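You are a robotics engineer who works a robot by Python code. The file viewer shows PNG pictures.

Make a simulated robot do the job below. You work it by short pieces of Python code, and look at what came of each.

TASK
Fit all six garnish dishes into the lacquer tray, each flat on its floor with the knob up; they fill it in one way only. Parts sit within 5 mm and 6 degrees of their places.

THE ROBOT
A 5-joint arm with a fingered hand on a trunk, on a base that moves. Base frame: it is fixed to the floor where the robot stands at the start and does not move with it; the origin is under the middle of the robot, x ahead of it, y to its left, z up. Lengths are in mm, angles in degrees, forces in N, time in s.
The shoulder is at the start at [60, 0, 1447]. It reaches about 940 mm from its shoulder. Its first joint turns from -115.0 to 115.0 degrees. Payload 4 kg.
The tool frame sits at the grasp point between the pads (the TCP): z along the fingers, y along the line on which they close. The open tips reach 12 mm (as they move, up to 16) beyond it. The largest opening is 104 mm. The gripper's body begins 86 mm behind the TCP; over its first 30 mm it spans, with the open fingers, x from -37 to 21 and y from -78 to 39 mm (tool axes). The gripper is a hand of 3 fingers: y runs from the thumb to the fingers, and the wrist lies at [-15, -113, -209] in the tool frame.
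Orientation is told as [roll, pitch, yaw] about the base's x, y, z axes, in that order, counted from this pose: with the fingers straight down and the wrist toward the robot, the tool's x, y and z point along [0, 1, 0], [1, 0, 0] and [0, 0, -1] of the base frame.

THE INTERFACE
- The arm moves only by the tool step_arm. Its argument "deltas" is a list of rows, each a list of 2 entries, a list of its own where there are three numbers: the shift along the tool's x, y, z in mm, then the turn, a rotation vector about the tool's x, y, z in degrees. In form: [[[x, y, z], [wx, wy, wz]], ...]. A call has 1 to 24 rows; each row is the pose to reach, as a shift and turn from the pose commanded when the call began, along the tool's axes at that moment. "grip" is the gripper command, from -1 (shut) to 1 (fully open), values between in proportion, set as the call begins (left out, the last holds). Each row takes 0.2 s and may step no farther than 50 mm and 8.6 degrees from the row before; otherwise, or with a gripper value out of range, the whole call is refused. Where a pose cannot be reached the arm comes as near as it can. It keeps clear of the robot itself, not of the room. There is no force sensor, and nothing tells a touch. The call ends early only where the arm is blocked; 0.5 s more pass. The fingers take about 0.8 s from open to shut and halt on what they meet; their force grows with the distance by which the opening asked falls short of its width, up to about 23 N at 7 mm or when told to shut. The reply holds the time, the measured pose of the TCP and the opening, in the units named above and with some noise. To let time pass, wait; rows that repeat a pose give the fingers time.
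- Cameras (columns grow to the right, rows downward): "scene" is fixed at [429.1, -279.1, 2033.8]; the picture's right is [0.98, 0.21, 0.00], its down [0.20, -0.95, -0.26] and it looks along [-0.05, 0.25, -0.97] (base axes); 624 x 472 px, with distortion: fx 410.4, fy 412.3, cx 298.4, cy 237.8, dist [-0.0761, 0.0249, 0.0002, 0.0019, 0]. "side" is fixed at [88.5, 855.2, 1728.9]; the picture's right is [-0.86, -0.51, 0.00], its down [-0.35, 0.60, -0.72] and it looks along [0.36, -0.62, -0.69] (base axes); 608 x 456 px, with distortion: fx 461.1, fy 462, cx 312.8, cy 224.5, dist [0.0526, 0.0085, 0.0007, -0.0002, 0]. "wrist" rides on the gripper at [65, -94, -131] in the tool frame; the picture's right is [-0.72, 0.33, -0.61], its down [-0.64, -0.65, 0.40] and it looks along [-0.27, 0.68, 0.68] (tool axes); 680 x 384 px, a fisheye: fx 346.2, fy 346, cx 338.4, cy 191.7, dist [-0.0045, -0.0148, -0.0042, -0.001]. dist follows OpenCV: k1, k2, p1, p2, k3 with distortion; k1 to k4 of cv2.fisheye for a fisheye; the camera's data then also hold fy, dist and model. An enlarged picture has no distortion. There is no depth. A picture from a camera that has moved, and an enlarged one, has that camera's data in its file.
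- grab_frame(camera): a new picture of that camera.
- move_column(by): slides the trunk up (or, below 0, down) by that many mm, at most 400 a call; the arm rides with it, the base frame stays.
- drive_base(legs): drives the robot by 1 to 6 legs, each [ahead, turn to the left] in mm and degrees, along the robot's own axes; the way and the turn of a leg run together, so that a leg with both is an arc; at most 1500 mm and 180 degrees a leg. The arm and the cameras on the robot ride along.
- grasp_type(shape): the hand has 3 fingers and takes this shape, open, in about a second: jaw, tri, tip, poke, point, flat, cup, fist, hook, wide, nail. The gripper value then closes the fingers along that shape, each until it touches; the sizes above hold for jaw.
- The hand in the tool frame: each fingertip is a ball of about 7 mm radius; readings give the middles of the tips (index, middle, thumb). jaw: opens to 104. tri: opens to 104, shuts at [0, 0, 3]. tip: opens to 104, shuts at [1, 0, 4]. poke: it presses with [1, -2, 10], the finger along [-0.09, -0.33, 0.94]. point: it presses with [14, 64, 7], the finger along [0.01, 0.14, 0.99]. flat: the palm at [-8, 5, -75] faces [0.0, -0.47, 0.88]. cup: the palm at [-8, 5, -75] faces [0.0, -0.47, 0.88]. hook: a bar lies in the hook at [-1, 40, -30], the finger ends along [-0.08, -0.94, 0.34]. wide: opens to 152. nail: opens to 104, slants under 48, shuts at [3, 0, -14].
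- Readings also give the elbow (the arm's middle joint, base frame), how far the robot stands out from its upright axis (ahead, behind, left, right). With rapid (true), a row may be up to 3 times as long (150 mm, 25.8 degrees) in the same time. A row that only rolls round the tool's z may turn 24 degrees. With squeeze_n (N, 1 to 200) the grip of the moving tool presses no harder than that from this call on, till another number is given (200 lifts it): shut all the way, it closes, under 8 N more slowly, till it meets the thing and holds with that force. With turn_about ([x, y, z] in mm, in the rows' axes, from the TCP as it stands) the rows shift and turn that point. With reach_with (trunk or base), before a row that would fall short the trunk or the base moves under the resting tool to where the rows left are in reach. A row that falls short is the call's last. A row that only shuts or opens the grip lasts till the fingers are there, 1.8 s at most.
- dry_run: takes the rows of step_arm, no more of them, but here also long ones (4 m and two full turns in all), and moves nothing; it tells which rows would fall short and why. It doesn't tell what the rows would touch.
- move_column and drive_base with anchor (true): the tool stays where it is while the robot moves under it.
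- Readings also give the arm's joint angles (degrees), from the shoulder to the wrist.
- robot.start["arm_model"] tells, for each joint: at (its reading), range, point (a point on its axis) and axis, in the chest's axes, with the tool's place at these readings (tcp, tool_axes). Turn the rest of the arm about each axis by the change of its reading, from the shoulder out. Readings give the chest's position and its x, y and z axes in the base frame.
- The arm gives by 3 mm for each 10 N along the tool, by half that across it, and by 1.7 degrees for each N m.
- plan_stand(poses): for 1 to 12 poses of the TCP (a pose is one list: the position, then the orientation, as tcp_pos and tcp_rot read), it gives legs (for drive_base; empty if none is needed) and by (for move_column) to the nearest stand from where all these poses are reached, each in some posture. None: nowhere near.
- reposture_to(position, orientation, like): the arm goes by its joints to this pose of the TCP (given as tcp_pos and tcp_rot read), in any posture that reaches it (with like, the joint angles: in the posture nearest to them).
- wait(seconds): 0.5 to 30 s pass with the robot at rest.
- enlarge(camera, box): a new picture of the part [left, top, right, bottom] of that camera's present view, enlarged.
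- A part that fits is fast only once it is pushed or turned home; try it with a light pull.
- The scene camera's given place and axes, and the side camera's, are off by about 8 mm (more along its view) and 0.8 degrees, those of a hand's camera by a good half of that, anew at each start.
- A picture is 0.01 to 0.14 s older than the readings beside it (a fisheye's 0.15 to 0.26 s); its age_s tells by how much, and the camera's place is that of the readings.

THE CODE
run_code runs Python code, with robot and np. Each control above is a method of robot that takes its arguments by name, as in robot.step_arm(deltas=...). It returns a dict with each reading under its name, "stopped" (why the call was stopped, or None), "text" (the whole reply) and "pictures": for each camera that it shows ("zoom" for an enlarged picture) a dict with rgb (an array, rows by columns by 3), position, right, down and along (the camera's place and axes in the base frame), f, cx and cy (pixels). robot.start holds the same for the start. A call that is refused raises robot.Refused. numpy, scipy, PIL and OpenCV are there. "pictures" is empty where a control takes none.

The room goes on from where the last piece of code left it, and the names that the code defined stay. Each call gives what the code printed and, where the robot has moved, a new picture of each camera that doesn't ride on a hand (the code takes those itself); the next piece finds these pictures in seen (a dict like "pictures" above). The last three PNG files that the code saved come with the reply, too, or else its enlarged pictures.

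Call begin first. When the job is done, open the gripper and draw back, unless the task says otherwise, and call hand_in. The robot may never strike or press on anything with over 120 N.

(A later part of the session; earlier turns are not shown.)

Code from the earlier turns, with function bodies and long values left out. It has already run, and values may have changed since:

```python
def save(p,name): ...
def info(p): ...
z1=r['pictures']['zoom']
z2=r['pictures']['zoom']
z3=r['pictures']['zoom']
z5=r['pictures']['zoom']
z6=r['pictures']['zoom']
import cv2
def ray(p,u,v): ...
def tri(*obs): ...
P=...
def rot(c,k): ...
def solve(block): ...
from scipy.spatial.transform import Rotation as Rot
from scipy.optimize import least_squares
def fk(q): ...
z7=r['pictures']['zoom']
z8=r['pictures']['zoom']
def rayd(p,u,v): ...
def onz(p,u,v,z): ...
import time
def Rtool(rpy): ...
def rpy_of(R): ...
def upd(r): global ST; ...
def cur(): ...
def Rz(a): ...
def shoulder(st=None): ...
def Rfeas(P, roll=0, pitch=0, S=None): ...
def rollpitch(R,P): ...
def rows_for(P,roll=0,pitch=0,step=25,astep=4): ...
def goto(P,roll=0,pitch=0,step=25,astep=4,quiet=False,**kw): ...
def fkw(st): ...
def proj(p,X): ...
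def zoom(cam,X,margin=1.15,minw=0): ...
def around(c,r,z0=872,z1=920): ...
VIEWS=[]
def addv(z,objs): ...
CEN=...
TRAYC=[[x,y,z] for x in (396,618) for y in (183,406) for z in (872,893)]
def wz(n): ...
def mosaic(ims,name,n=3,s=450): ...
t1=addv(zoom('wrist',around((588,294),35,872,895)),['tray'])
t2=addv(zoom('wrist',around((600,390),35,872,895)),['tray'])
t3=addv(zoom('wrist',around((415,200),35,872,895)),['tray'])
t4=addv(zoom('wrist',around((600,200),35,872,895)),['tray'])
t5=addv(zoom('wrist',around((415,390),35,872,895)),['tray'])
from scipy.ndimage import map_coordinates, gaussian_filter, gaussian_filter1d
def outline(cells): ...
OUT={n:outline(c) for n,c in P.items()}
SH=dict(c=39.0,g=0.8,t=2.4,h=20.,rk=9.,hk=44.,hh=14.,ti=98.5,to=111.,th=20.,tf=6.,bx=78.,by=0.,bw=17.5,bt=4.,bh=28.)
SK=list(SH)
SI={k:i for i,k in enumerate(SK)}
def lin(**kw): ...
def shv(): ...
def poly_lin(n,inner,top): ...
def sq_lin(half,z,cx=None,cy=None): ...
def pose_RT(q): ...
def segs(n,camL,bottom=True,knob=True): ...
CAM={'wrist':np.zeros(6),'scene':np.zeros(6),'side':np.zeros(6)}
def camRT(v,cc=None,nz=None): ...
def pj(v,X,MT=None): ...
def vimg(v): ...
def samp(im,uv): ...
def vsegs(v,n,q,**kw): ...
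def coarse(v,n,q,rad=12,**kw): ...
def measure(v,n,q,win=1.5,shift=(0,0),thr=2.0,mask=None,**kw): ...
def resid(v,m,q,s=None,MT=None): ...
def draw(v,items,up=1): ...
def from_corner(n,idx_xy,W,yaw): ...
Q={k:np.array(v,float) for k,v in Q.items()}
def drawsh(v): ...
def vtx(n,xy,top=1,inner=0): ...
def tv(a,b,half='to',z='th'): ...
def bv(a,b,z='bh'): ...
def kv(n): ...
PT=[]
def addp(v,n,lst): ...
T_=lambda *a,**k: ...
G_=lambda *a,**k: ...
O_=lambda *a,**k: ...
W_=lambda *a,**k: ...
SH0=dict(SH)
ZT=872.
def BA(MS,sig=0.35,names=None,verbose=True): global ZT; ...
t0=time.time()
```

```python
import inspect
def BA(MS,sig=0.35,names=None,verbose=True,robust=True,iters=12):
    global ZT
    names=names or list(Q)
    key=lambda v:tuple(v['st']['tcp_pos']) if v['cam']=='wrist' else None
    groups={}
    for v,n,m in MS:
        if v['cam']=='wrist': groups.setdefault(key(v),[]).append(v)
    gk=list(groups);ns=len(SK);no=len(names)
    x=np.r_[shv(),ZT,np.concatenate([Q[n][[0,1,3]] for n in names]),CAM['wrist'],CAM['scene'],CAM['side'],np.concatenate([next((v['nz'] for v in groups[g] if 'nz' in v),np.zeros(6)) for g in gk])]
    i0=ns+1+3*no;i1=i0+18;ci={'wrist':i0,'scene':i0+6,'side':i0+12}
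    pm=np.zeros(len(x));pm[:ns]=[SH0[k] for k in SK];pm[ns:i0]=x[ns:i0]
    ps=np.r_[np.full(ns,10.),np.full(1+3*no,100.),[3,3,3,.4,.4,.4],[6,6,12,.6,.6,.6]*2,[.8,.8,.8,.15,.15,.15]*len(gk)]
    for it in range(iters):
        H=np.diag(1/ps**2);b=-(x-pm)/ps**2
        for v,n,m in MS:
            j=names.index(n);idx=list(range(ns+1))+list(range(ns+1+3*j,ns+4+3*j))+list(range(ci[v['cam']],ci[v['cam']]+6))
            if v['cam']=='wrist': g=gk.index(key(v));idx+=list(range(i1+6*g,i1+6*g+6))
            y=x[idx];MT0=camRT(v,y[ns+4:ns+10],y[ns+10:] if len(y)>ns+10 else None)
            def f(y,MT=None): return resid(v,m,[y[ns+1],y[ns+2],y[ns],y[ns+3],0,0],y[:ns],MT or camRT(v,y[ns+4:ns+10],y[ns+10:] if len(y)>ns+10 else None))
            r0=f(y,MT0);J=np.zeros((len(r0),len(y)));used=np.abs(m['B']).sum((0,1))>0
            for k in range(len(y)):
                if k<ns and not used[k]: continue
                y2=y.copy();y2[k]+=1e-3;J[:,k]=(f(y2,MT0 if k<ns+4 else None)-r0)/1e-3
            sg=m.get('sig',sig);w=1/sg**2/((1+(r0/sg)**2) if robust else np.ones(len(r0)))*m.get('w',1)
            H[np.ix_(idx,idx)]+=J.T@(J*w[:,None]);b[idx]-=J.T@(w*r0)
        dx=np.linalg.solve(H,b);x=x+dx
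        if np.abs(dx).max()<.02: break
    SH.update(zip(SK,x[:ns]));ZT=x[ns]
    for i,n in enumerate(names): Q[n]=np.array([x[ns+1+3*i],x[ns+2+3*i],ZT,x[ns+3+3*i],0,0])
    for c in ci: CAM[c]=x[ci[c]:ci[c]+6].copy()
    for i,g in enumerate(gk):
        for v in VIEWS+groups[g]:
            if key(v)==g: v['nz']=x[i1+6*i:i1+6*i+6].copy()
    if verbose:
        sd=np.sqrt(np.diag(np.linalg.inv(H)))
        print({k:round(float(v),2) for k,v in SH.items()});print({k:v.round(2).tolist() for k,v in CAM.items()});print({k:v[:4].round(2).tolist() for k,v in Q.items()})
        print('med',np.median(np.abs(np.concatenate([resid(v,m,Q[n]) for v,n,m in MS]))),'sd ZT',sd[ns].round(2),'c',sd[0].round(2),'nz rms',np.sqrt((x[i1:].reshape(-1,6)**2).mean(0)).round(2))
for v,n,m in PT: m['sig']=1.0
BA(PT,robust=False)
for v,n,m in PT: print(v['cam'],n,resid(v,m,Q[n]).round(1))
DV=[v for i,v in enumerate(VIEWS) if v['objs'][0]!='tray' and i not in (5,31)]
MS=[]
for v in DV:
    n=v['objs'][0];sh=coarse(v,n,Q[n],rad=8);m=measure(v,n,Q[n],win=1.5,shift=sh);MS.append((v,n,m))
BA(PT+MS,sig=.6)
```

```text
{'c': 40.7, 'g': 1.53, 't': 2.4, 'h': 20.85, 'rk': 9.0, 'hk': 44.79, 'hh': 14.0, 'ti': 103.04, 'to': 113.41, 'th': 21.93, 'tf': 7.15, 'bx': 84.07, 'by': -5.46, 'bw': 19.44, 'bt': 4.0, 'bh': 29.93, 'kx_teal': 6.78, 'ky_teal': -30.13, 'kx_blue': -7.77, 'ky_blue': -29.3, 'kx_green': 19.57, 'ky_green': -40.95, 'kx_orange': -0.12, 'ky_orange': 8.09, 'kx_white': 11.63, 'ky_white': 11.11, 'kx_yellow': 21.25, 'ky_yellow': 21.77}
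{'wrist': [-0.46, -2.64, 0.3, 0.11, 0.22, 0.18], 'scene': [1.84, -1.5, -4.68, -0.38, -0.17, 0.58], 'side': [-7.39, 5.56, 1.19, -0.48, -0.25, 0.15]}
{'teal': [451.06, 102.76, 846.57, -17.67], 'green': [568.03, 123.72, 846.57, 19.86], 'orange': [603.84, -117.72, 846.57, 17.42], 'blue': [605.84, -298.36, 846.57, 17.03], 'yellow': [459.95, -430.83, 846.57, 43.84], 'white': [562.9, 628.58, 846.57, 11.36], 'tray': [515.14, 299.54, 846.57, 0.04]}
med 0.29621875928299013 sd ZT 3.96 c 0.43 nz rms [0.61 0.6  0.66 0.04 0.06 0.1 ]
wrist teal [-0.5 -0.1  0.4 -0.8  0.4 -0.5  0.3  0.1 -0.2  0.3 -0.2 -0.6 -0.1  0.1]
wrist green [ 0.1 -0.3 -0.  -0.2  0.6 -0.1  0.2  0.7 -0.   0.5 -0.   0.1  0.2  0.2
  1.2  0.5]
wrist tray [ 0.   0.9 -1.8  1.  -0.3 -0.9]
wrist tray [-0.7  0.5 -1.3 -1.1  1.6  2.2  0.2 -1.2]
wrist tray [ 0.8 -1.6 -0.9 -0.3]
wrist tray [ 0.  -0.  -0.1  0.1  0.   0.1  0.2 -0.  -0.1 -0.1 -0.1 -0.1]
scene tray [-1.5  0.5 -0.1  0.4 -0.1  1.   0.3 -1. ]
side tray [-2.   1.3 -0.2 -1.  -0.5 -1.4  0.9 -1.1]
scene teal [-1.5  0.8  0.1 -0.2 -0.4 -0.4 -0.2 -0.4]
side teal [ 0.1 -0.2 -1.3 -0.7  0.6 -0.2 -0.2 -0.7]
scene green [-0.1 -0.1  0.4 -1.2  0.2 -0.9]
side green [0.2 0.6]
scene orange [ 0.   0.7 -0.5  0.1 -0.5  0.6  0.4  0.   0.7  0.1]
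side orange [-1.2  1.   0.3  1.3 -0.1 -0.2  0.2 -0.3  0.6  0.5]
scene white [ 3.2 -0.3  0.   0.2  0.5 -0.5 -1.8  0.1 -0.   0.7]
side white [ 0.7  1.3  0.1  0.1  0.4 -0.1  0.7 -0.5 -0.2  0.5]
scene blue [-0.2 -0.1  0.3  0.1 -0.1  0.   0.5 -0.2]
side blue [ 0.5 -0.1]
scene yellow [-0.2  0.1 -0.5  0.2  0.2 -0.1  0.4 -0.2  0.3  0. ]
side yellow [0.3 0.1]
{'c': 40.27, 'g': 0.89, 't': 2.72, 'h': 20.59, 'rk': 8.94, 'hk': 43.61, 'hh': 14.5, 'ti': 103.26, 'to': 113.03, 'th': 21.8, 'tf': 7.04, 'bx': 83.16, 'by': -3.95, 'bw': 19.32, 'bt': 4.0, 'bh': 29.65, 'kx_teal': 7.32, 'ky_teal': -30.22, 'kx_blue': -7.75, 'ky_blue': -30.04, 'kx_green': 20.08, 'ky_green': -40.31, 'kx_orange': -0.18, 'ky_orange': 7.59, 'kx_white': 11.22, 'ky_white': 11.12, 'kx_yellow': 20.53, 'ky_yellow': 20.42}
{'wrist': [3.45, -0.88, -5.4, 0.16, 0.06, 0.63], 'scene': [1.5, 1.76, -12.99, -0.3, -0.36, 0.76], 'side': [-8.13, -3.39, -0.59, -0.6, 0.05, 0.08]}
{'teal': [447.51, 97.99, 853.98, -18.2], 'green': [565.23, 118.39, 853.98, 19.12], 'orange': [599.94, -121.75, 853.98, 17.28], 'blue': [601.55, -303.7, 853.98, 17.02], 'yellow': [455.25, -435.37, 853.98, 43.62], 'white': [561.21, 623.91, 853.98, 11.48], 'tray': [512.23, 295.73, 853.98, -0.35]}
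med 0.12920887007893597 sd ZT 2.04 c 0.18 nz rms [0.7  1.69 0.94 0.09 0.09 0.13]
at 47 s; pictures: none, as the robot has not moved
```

```python
def allm(win,views,tw=None):
    MS=[]
    for v in views:
        for n in v['objs']:
            m=measure(v,n,Q[n],win=win if n!='tray' else (tw or win))
            if m is not None and len(m['k'])>2: MS.append((v,n,m))
    return MS
TV=[v for i,v in enumerate(VIEWS) if v['objs'][0]=='tray' and i not in (18,)]
BA(PT+allm(1.5,DV),sig=.4,verbose=False)
MS=[]
for v in TV:
    sh=coarse(v,'tray',Q['tray'],rad=4);MS.append((v,'tray',measure(v,'tray',Q['tray'],win=2.5,shift=sh)))
BA(PT+allm(1.2,DV)+MS,sig=.6,verbose=False)
BA(PT+allm(1.2,DV+TV,2.5),sig=.5,verbose=False)
BA(allm(1.0,DV+TV,2),sig=.4)
BA(allm(1.0,DV+TV,1.2),sig=.3)
mosaic([draw(v,[(v['objs'][0],Q[v['objs'][0]])]) for v in VIEWS[:9]],'z1.png',3,600)
mosaic([draw(v,[(v['objs'][0],Q[v['objs'][0]])]) for v in VIEWS[9:18]],'z2.png',3,600)
mosaic([draw(v,[(v['objs'][0],Q[v['objs'][0]])]) for v in [VIEWS[i] for i in (19,20,22,25,26,27)]],'z3.png',3,600)
```

```text
{'c': 40.37, 'g': 0.87, 't': 2.72, 'h': 20.55, 'rk': 8.95, 'hk': 43.47, 'hh': 14.46, 'ti': 101.94, 'to': 113.22, 'th': 22.03, 'tf': 10.12, 'bx': 80.85, 'by': -5.09, 'bw': 19.5, 'bt': 5.07, 'bh': 33.07, 'kx_teal': 7.23, 'ky_teal': -30.27, 'kx_blue': -7.78, 'ky_blue': -30.15, 'kx_green': 20.14, 'ky_green': -40.29, 'kx_orange': -0.26, 'ky_orange': 7.75, 'kx_white': 11.23, 'ky_white': 11.23, 'kx_yellow': 20.48, 'ky_yellow': 20.46}
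{'wrist': [2.61, -2.68, -2.46, 0.27, 0.19, 0.34], 'scene': [0.33, 0.98, -15.14, -0.41, -0.16, 0.48], 'side': [-8.25, -0.81, -0.6, -0.47, -0.1, -0.03]}
{'teal': [450.97, 98.42, 852.99, -18.07], 'green': [568.75, 118.94, 852.99, 19.34], 'orange': [604.53, -121.75, 852.99, 17.52], 'blue': [606.87, -304.42, 852.99, 17.27], 'yellow': [460.53, -437.02, 852.99, 43.8], 'white': [562.63, 625.46, 852.99, 11.79], 'tray': [514.53, 297.01, 852.99, -0.23]}
med 0.10088747086585839 sd ZT 1.73 c 0.12 nz rms [0.94 1.93 1.19 0.15 0.1  0.2 ]
{'c': 40.35, 'g': 0.86, 't': 2.71, 'h': 20.6, 'rk': 8.96, 'hk': 43.45, 'hh': 14.41, 'ti': 101.9, 'to': 113.28, 'th': 21.95, 'tf': 10.19, 'bx': 80.82, 'by': -5.13, 'bw': 19.48, 'bt': 5.04, 'bh': 33.14, 'kx_teal': 7.24, 'ky_teal': -30.3, 'kx_blue': -7.78, 'ky_blue': -30.09, 'kx_green': 20.14, 'ky_green': -40.3, 'kx_orange': -0.26, 'ky_orange': 7.74, 'kx_white': 11.25, 'ky_white': 11.23, 'kx_yellow': 20.49, 'ky_yellow': 20.47}
{'wrist': [2.61, -2.52, -2.27, 0.28, 0.13, 0.35], 'scene': [0.28, 0.92, -14.54, -0.41, -0.16, 0.49], 'side': [-7.9, -0.59, -0.3, -0.48, -0.12, -0.02]}
{'teal': [450.84, 98.55, 852.69, -18.09], 'green': [568.6, 119.01, 852.69, 19.34], 'orange': [604.33, -121.61, 852.69, 17.5], 'blue': [606.63, -304.24, 852.69, 17.26], 'yellow': [460.3, -436.77, 852.69, 43.79], 'white': [562.59, 625.42, 852.69, 11.78], 'tray': [514.41, 297.08, 852.69, -0.23]}
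med 0.09038310321748332 sd ZT 1.7 c 0.12 nz rms [0.99 1.95 1.24 0.16 0.11 0.22]
at 47 s; pictures: z1.png, z2.png, z3.png
```

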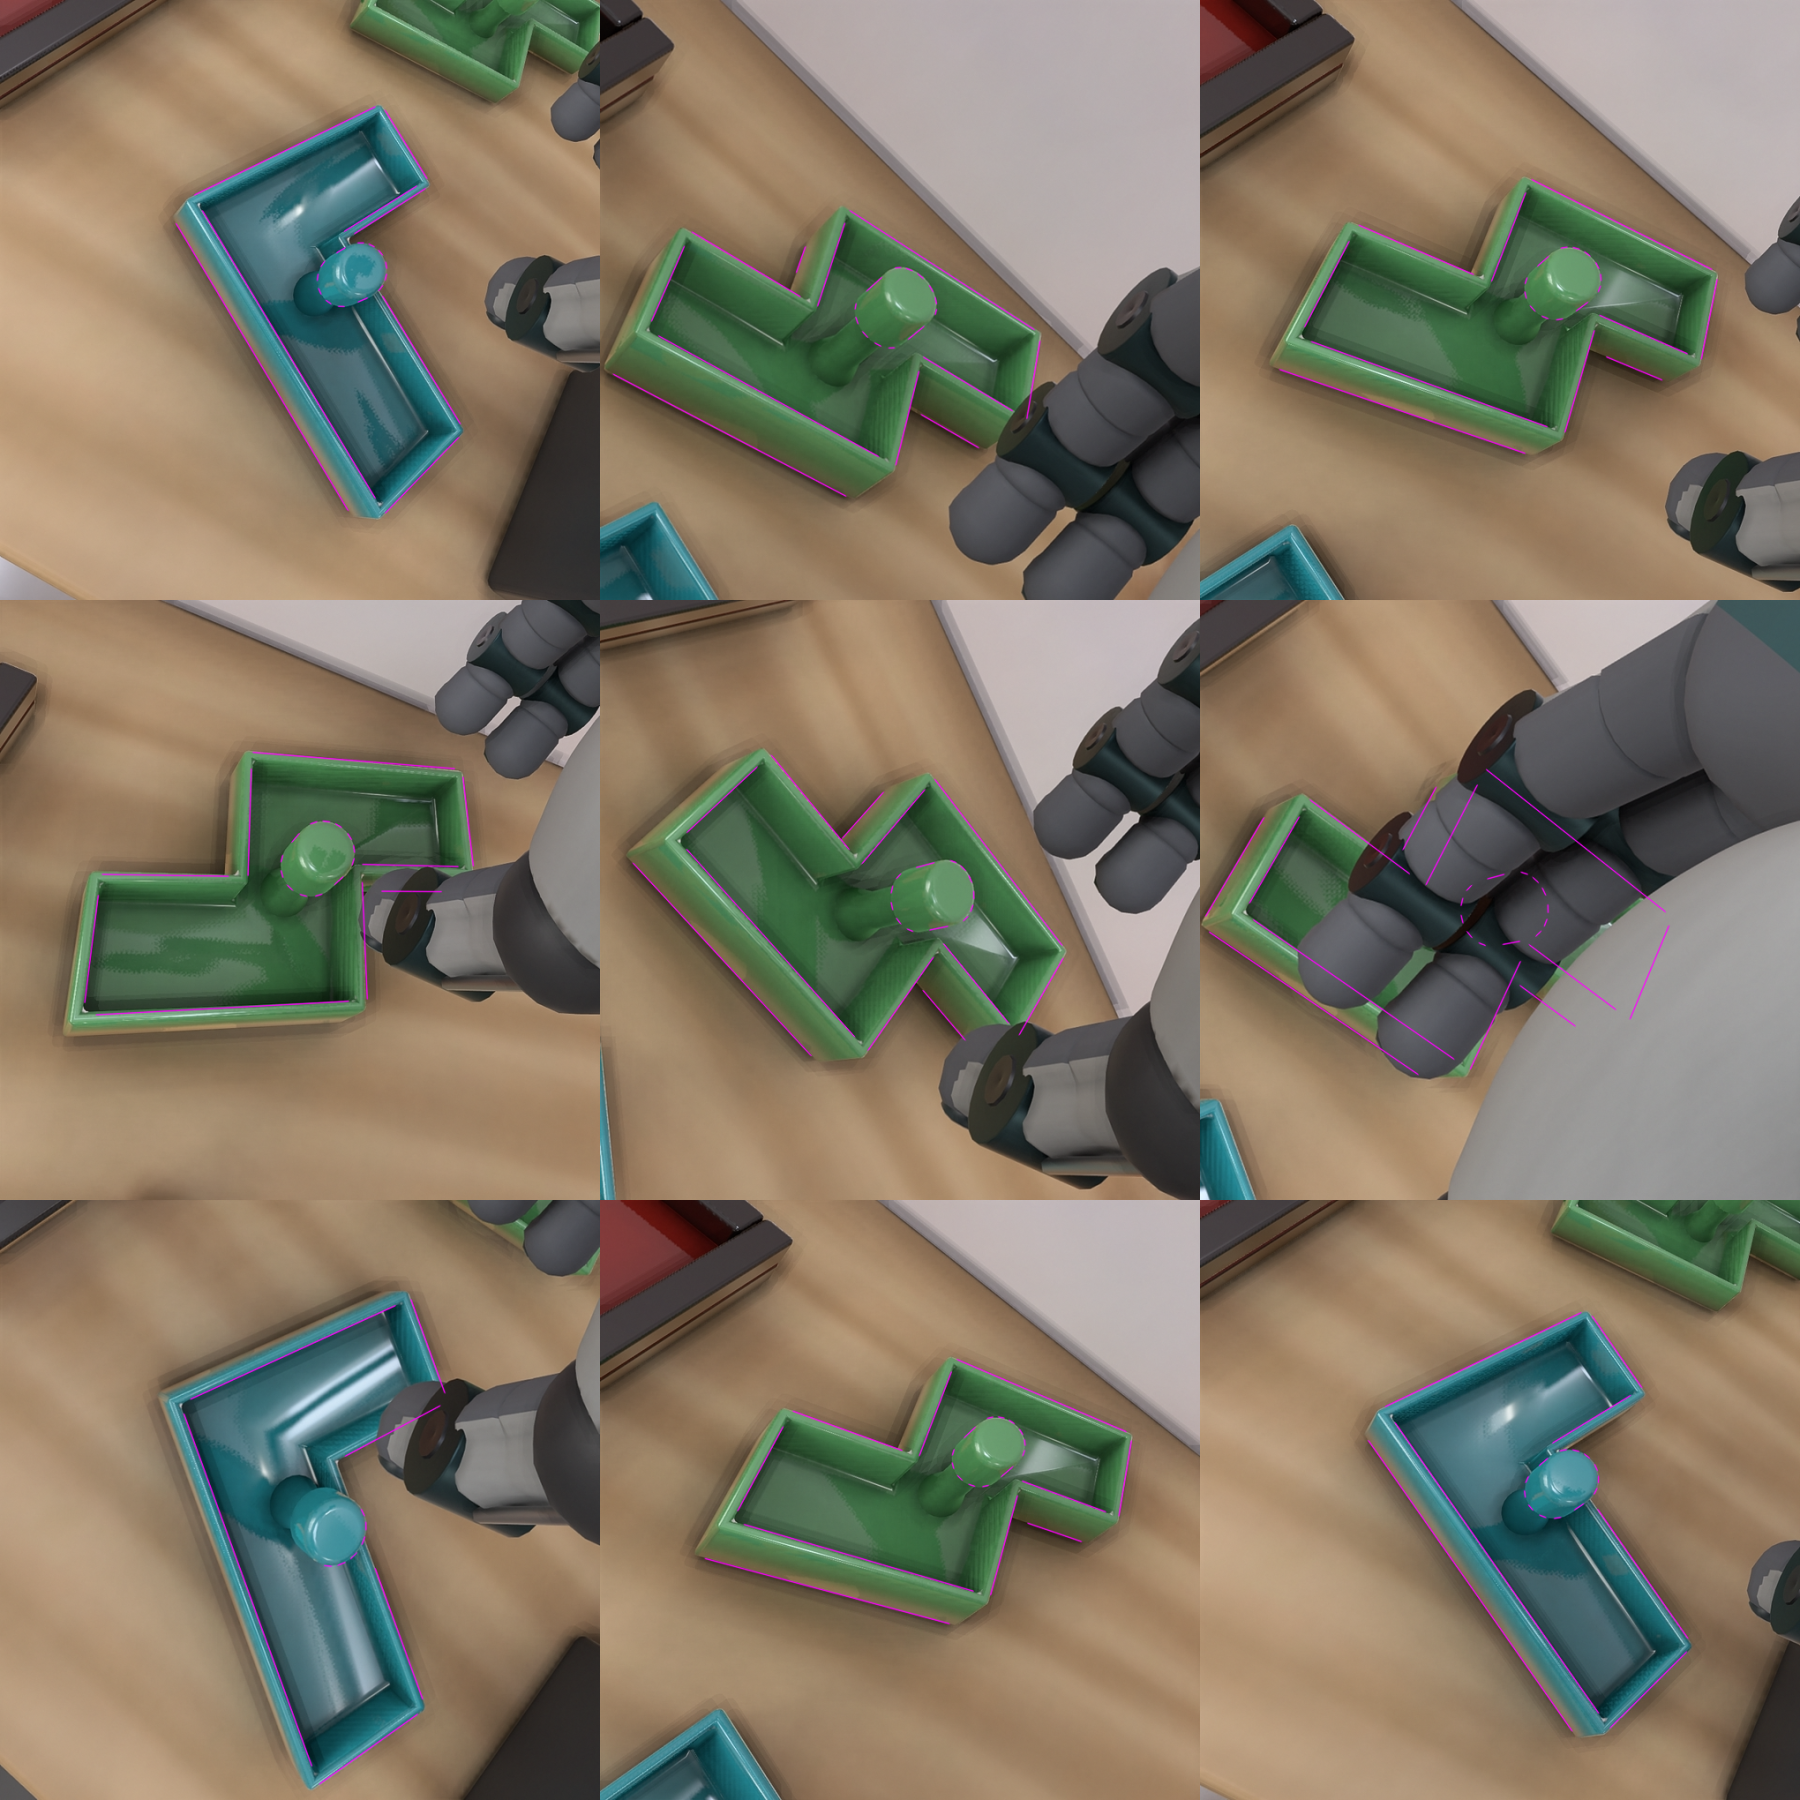

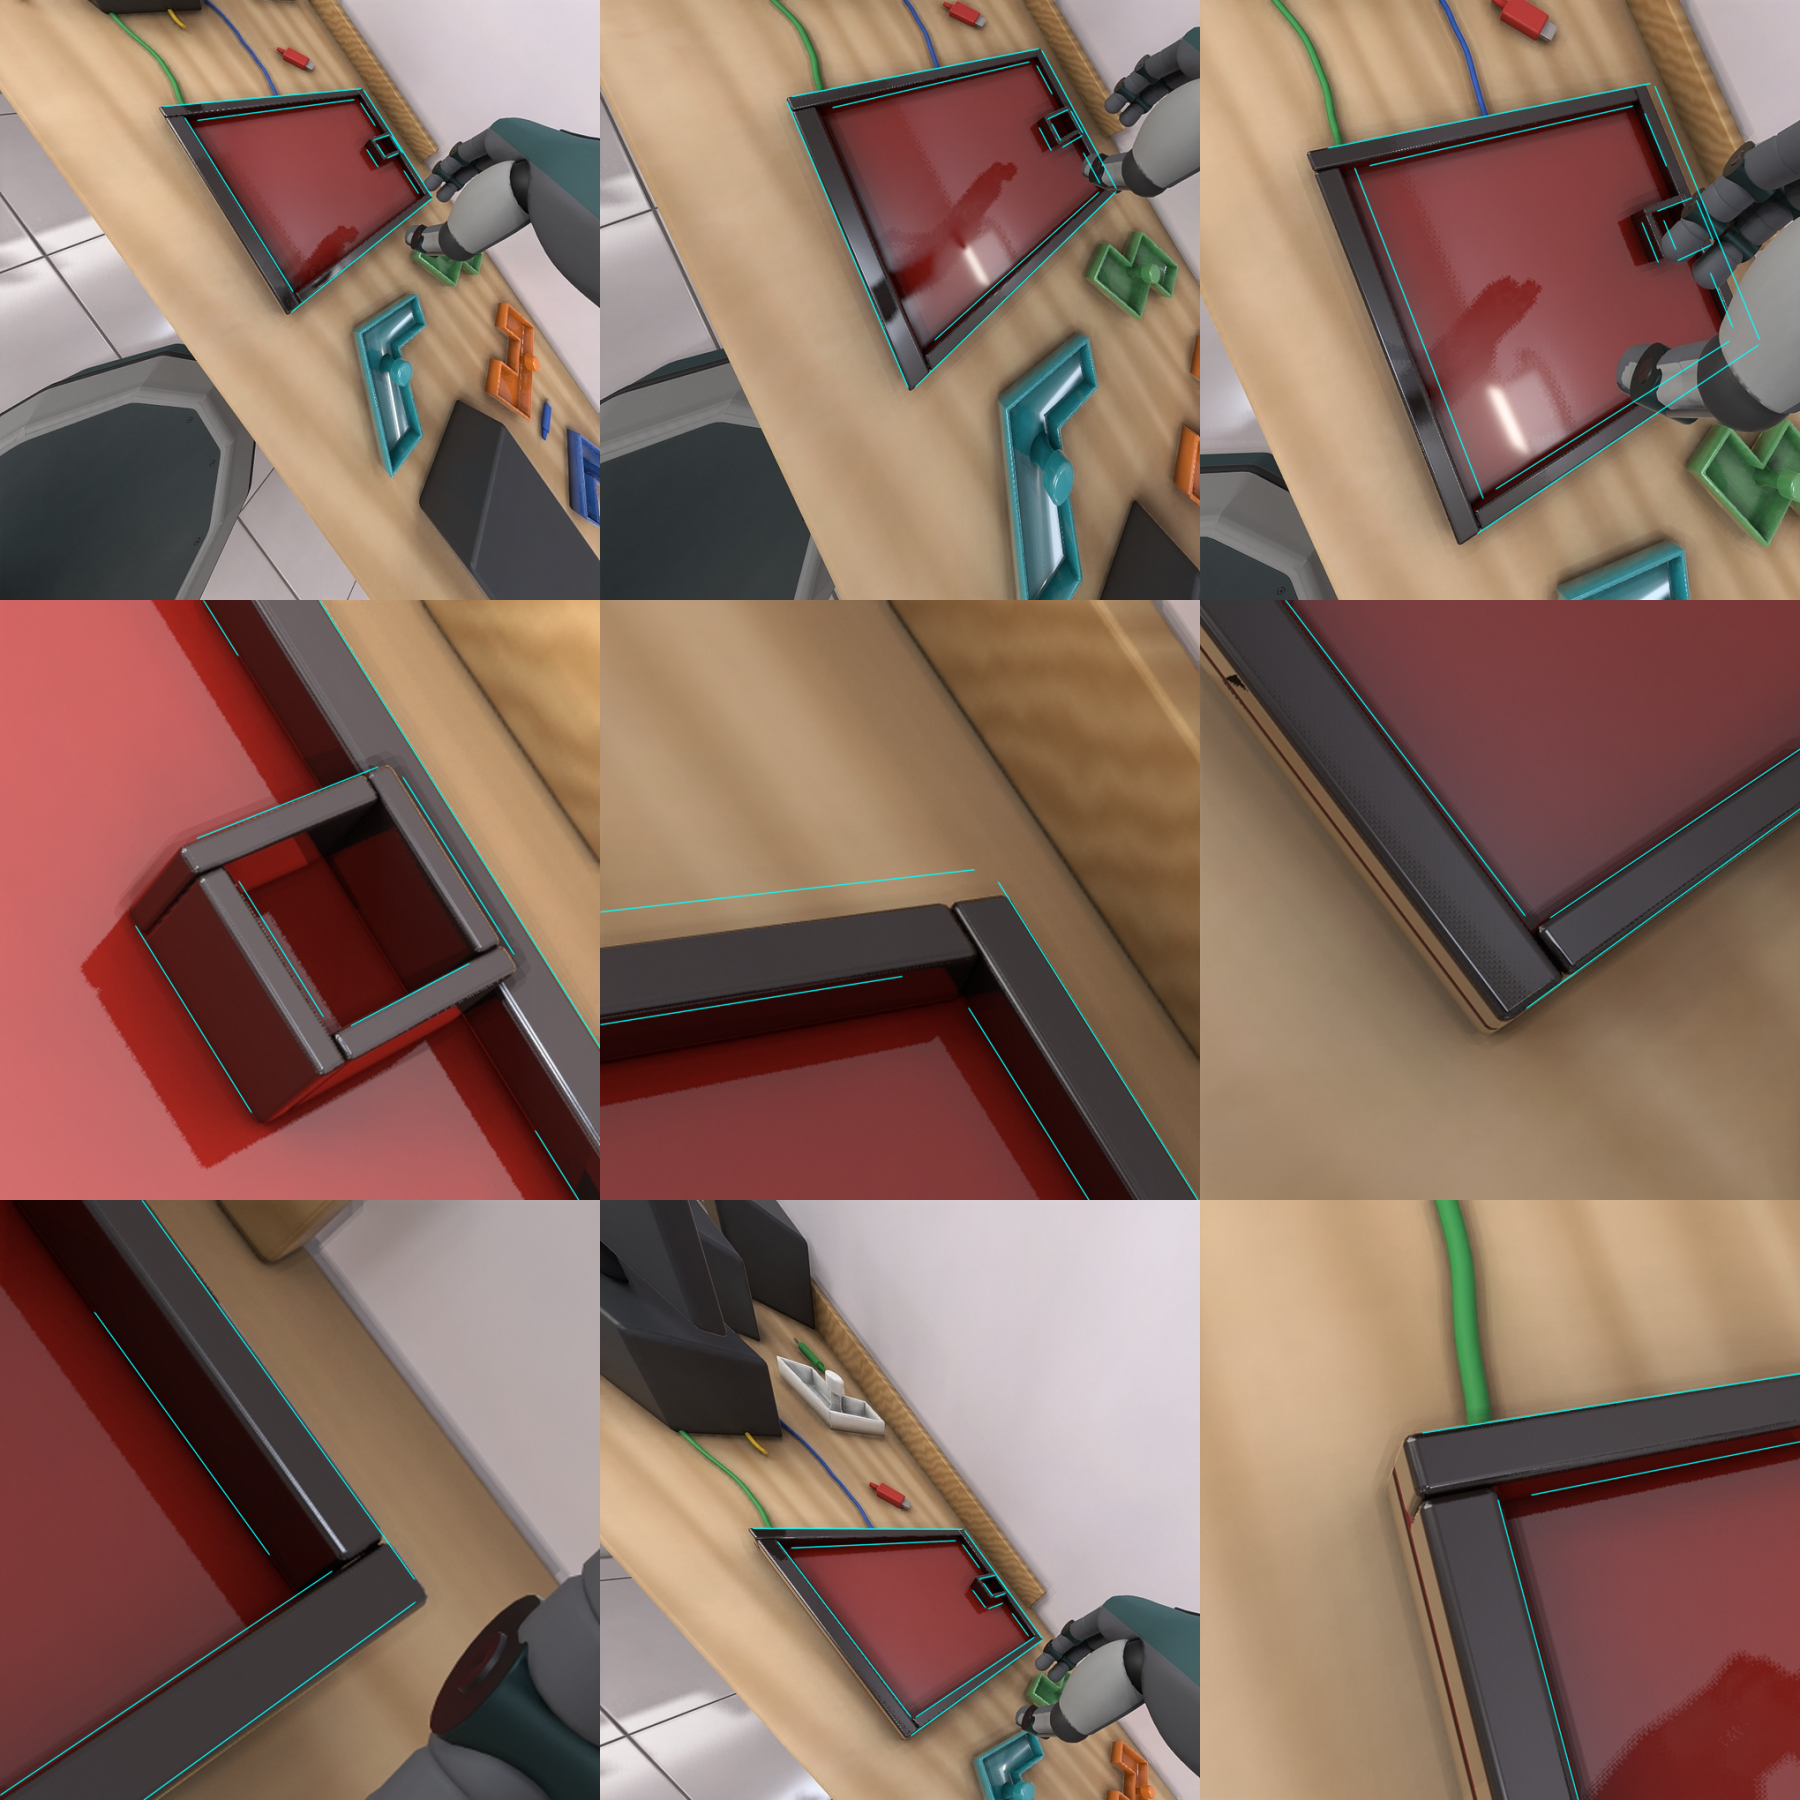

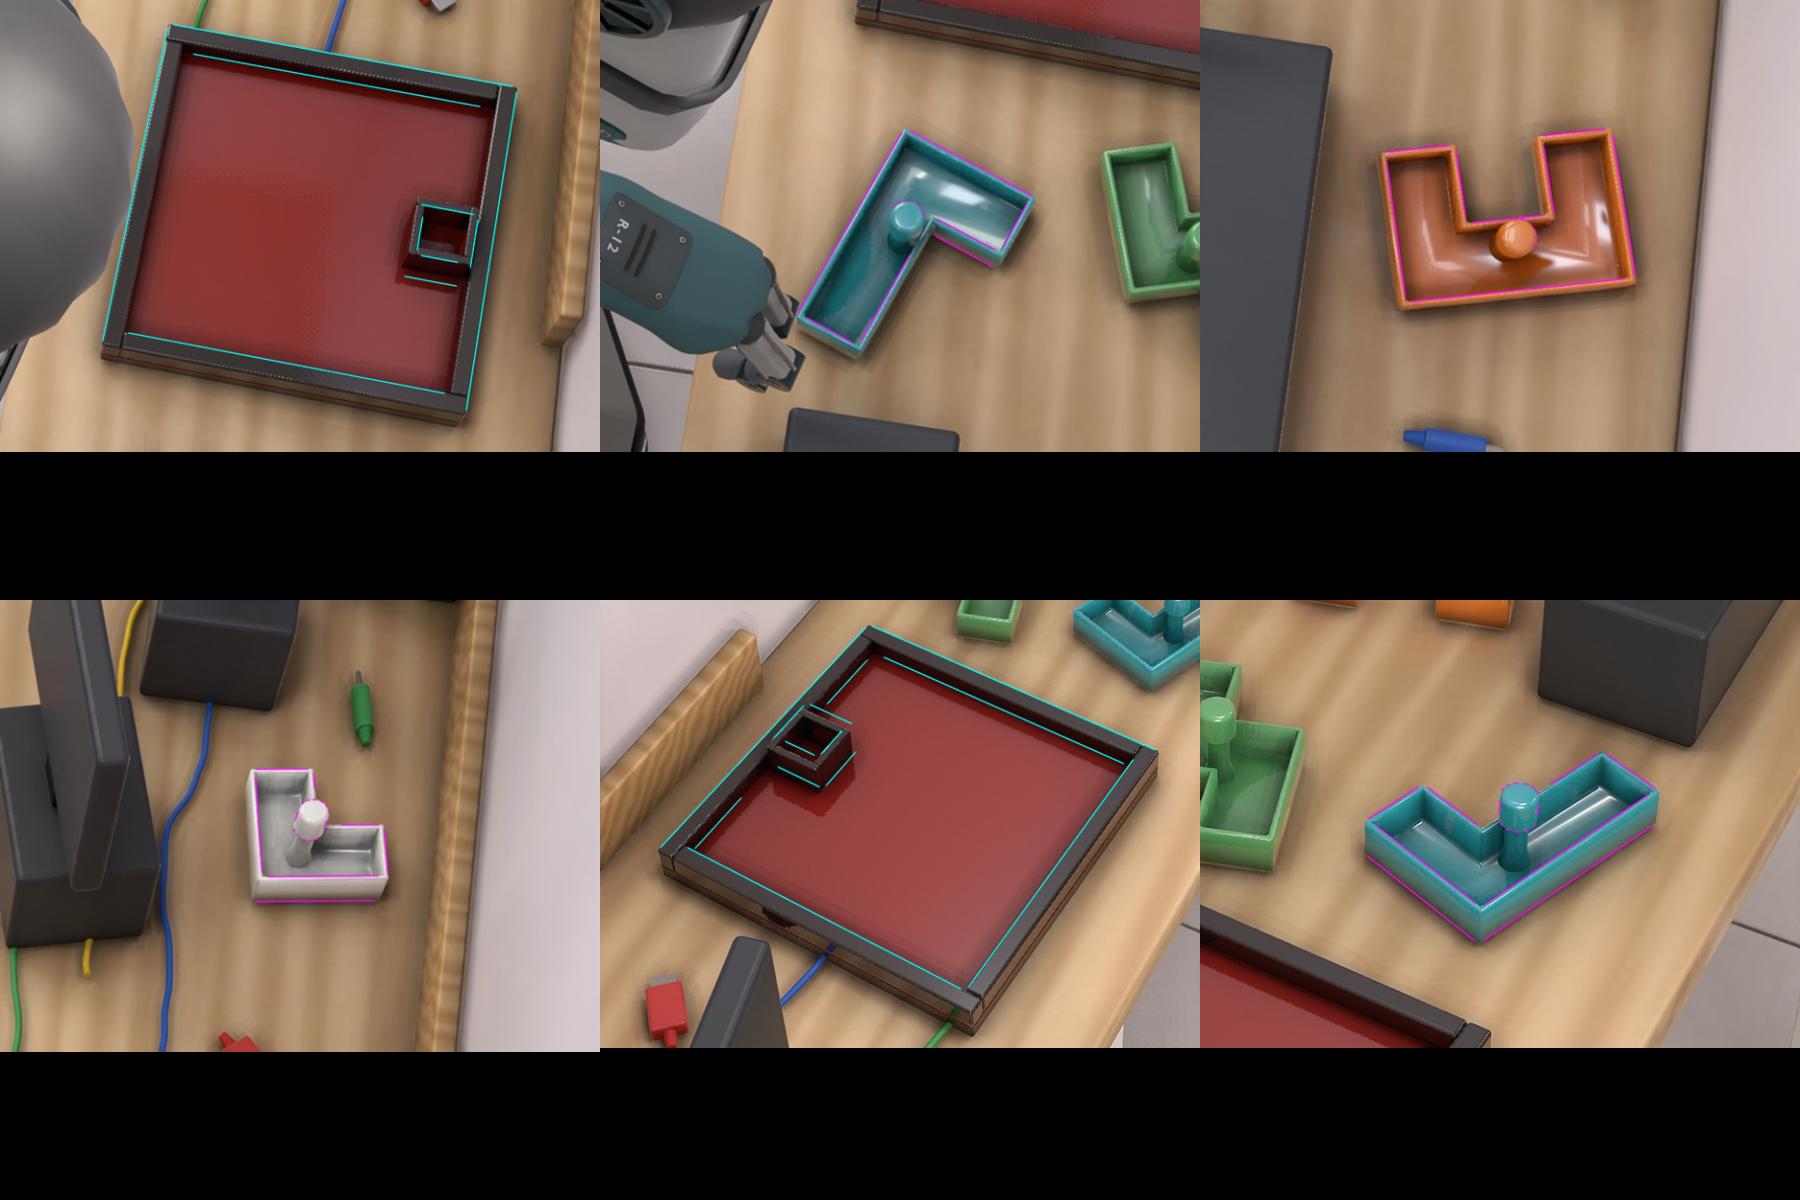

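```python
addp(t2,'tray',[(tv(1,1),(457,334)),(tv(1,1,'ti'),(425,410)),(tv(1,1,'ti','tf'),(414,448))])
addp(t4,'tray',[(tv(1,-1),(485,444)),(tv(1,-1,'ti'),(391,411))])
addp(t5,'tray',[(tv(-1,1),(232,267)),(tv(-1,1,'ti'),(337,329))])
addp(VIEWS[11],'tray',[(tv(-1,1),(121,171)),(tv(1,1),(507,96)),(tv(-1,-1),(296,618))])
for v,n,m in PT: m['sig']=0.6
for v in TV: v.pop('nz',None)
for v,n,m in PT:
    if n=='tray': v.pop('nz',None)
SH.update(by=0,bx=81,bt=4)
PTT=[p for p in PT if p[1]=='tray']
BA(PTT+allm(1.0,DV),sig=.3,robust=False)
for v,n,m in PTT: print(v['cam'],n,resid(v,m,Q[n]).round(1))
def filt(MS,kinds):
    out=[]
    for v,n,m in MS:
        ok=np.array([k not in kinds for k in m['kd']])
        if ok.sum()>1: out.append((v,n,{k:(x[ok] if isinstance(x,np.ndarray) else [y for y,o in zip(x,ok) if o]) for k,x in m.items()}))
    return out
for w in (2,1.5,1.0):
    BA(PTT+filt(allm(1.0,DV+TV,w),('tf','bb')),sig=.3,verbose=w==1.0)
mosaic([draw(v,[(v['objs'][0],Q[v['objs'][0]])]) for v in VIEWS[9:18]],'z2.png',3,600)
mosaic([draw(v,[(v['objs'][0],Q[v['objs'][0]])]) for v in [VIEWS[i] for i in (19,26)]],'z3.png',2,624)
```

```text
{'c': 40.26, 'g': 0.8, 't': 2.79, 'h': 20.44, 'rk': 8.91, 'hk': 43.38, 'hh': 14.54, 'ti': 101.67, 'to': 113.3, 'th': 20.96, 'tf': 10.8, 'bx': 80.0, 'by': -1.04, 'bw': 19.03, 'bt': 4.0, 'bh': 33.02, 'kx_teal': 7.33, 'ky_teal': -30.36, 'kx_blue': -7.68, 'ky_blue': -30.26, 'kx_green': 20.14, 'ky_green': -40.29, 'kx_orange': -0.21, 'ky_orange': 7.72, 'kx_white': 11.19, 'ky_white': 11.17, 'kx_yellow': 20.42, 'ky_yellow': 20.31}
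{'wrist': [5.63, -1.28, -4.53, 0.3, -0.07, 0.46], 'scene': [-0.27, 1.58, -16.17, -0.36, -0.23, 0.7], 'side': [-9.35, -3.08, -0.78, -0.49, 0.06, 0.09]}
{'teal': [449.12, 97.33, 855.47, -18.24], 'green': [566.81, 117.42, 855.47, 19.16], 'orange': [601.66, -123.04, 855.47, 17.35], 'blue': [603.32, -305.4, 855.47, 17.07], 'yellow': [456.84, -437.25, 855.47, 43.61], 'white': [562.48, 623.46, 855.47, 11.55], 'tray': [513.37, 294.25, 855.47, -0.11]}
med 0.08893037686163571 sd ZT 1.76 c 0.13 nz rms [1.34 1.88 1.18 0.16 0.16 0.26]
wrist tray [ 0.3  0.7 -0.5  0.7 -0.4  0.2]
wrist tray [-0.5  0.5 -0.9 -0.9  2.2  2.4 -0.1 -0.9]
wrist tray [ 1.1  0.2 -0.  -0.3]
wrist tray [-0.1 -0.1 -0.   0.2  0.1  0.1  0.1 -0.1 -0.  -0.1 -0.  -0. ]
scene tray [-1.4  0.7 -0.6  0.5 -0.6  0.5  0.4 -1.3]
side tray [-2.   1.6 -0.4 -1.1 -0.6 -1.3  0.9 -0.5]
wrist tray [-0.3  0.2  0.4 -0.6 -1.  -0.5]
wrist tray [-0.3 -0.1 -0.6 -0.4]
wrist tray [-0.3  0.5 -0.  -0.6]
wrist tray [ 1.2  0.6 -0.4 -0.7 -0.  -0.9]
{'c': 40.2, 'g': 0.87, 't': 2.68, 'h': 20.57, 'rk': 8.93, 'hk': 43.31, 'hh': 14.35, 'ti': 101.51, 'to': 112.88, 'th': 21.84, 'tf': 11.0, 'bx': 80.59, 'by': 0.07, 'bw': 19.62, 'bt': 5.52, 'bh': 32.65, 'kx_teal': 7.21, 'ky_teal': -30.19, 'kx_blue': -7.75, 'ky_blue': -29.97, 'kx_green': 20.04, 'ky_green': -40.14, 'kx_orange': -0.27, 'ky_orange': 7.71, 'kx_white': 11.21, 'ky_white': 11.19, 'kx_yellow': 20.42, 'ky_yellow': 20.4}
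{'wrist': [4.65, -1.93, -3.85, 0.24, 0.21, 0.43], 'scene': [-1.09, 1.34, -13.33, -0.4, -0.14, 0.59], 'side': [-7.58, -3.68, 2.64, -0.48, -0.04, 0.05]}
{'teal': [450.02, 96.91, 855.92, -18.19], 'green': [567.4, 117.09, 855.92, 19.24], 'orange': [602.57, -122.7, 855.92, 17.42], 'blue': [604.54, -304.66, 855.92, 17.16], 'yellow': [458.52, -436.44, 855.92, 43.69], 'white': [562.28, 621.67, 855.92, 11.68], 'tray': [513.67, 294.56, 855.92, -0.34]}
med 0.09532988935171222 sd ZT 1.7 c 0.12 nz rms [1.24 2.19 1.26 0.13 0.17 0.24]
at 47 s; pictures: z2.png, z3.png
```

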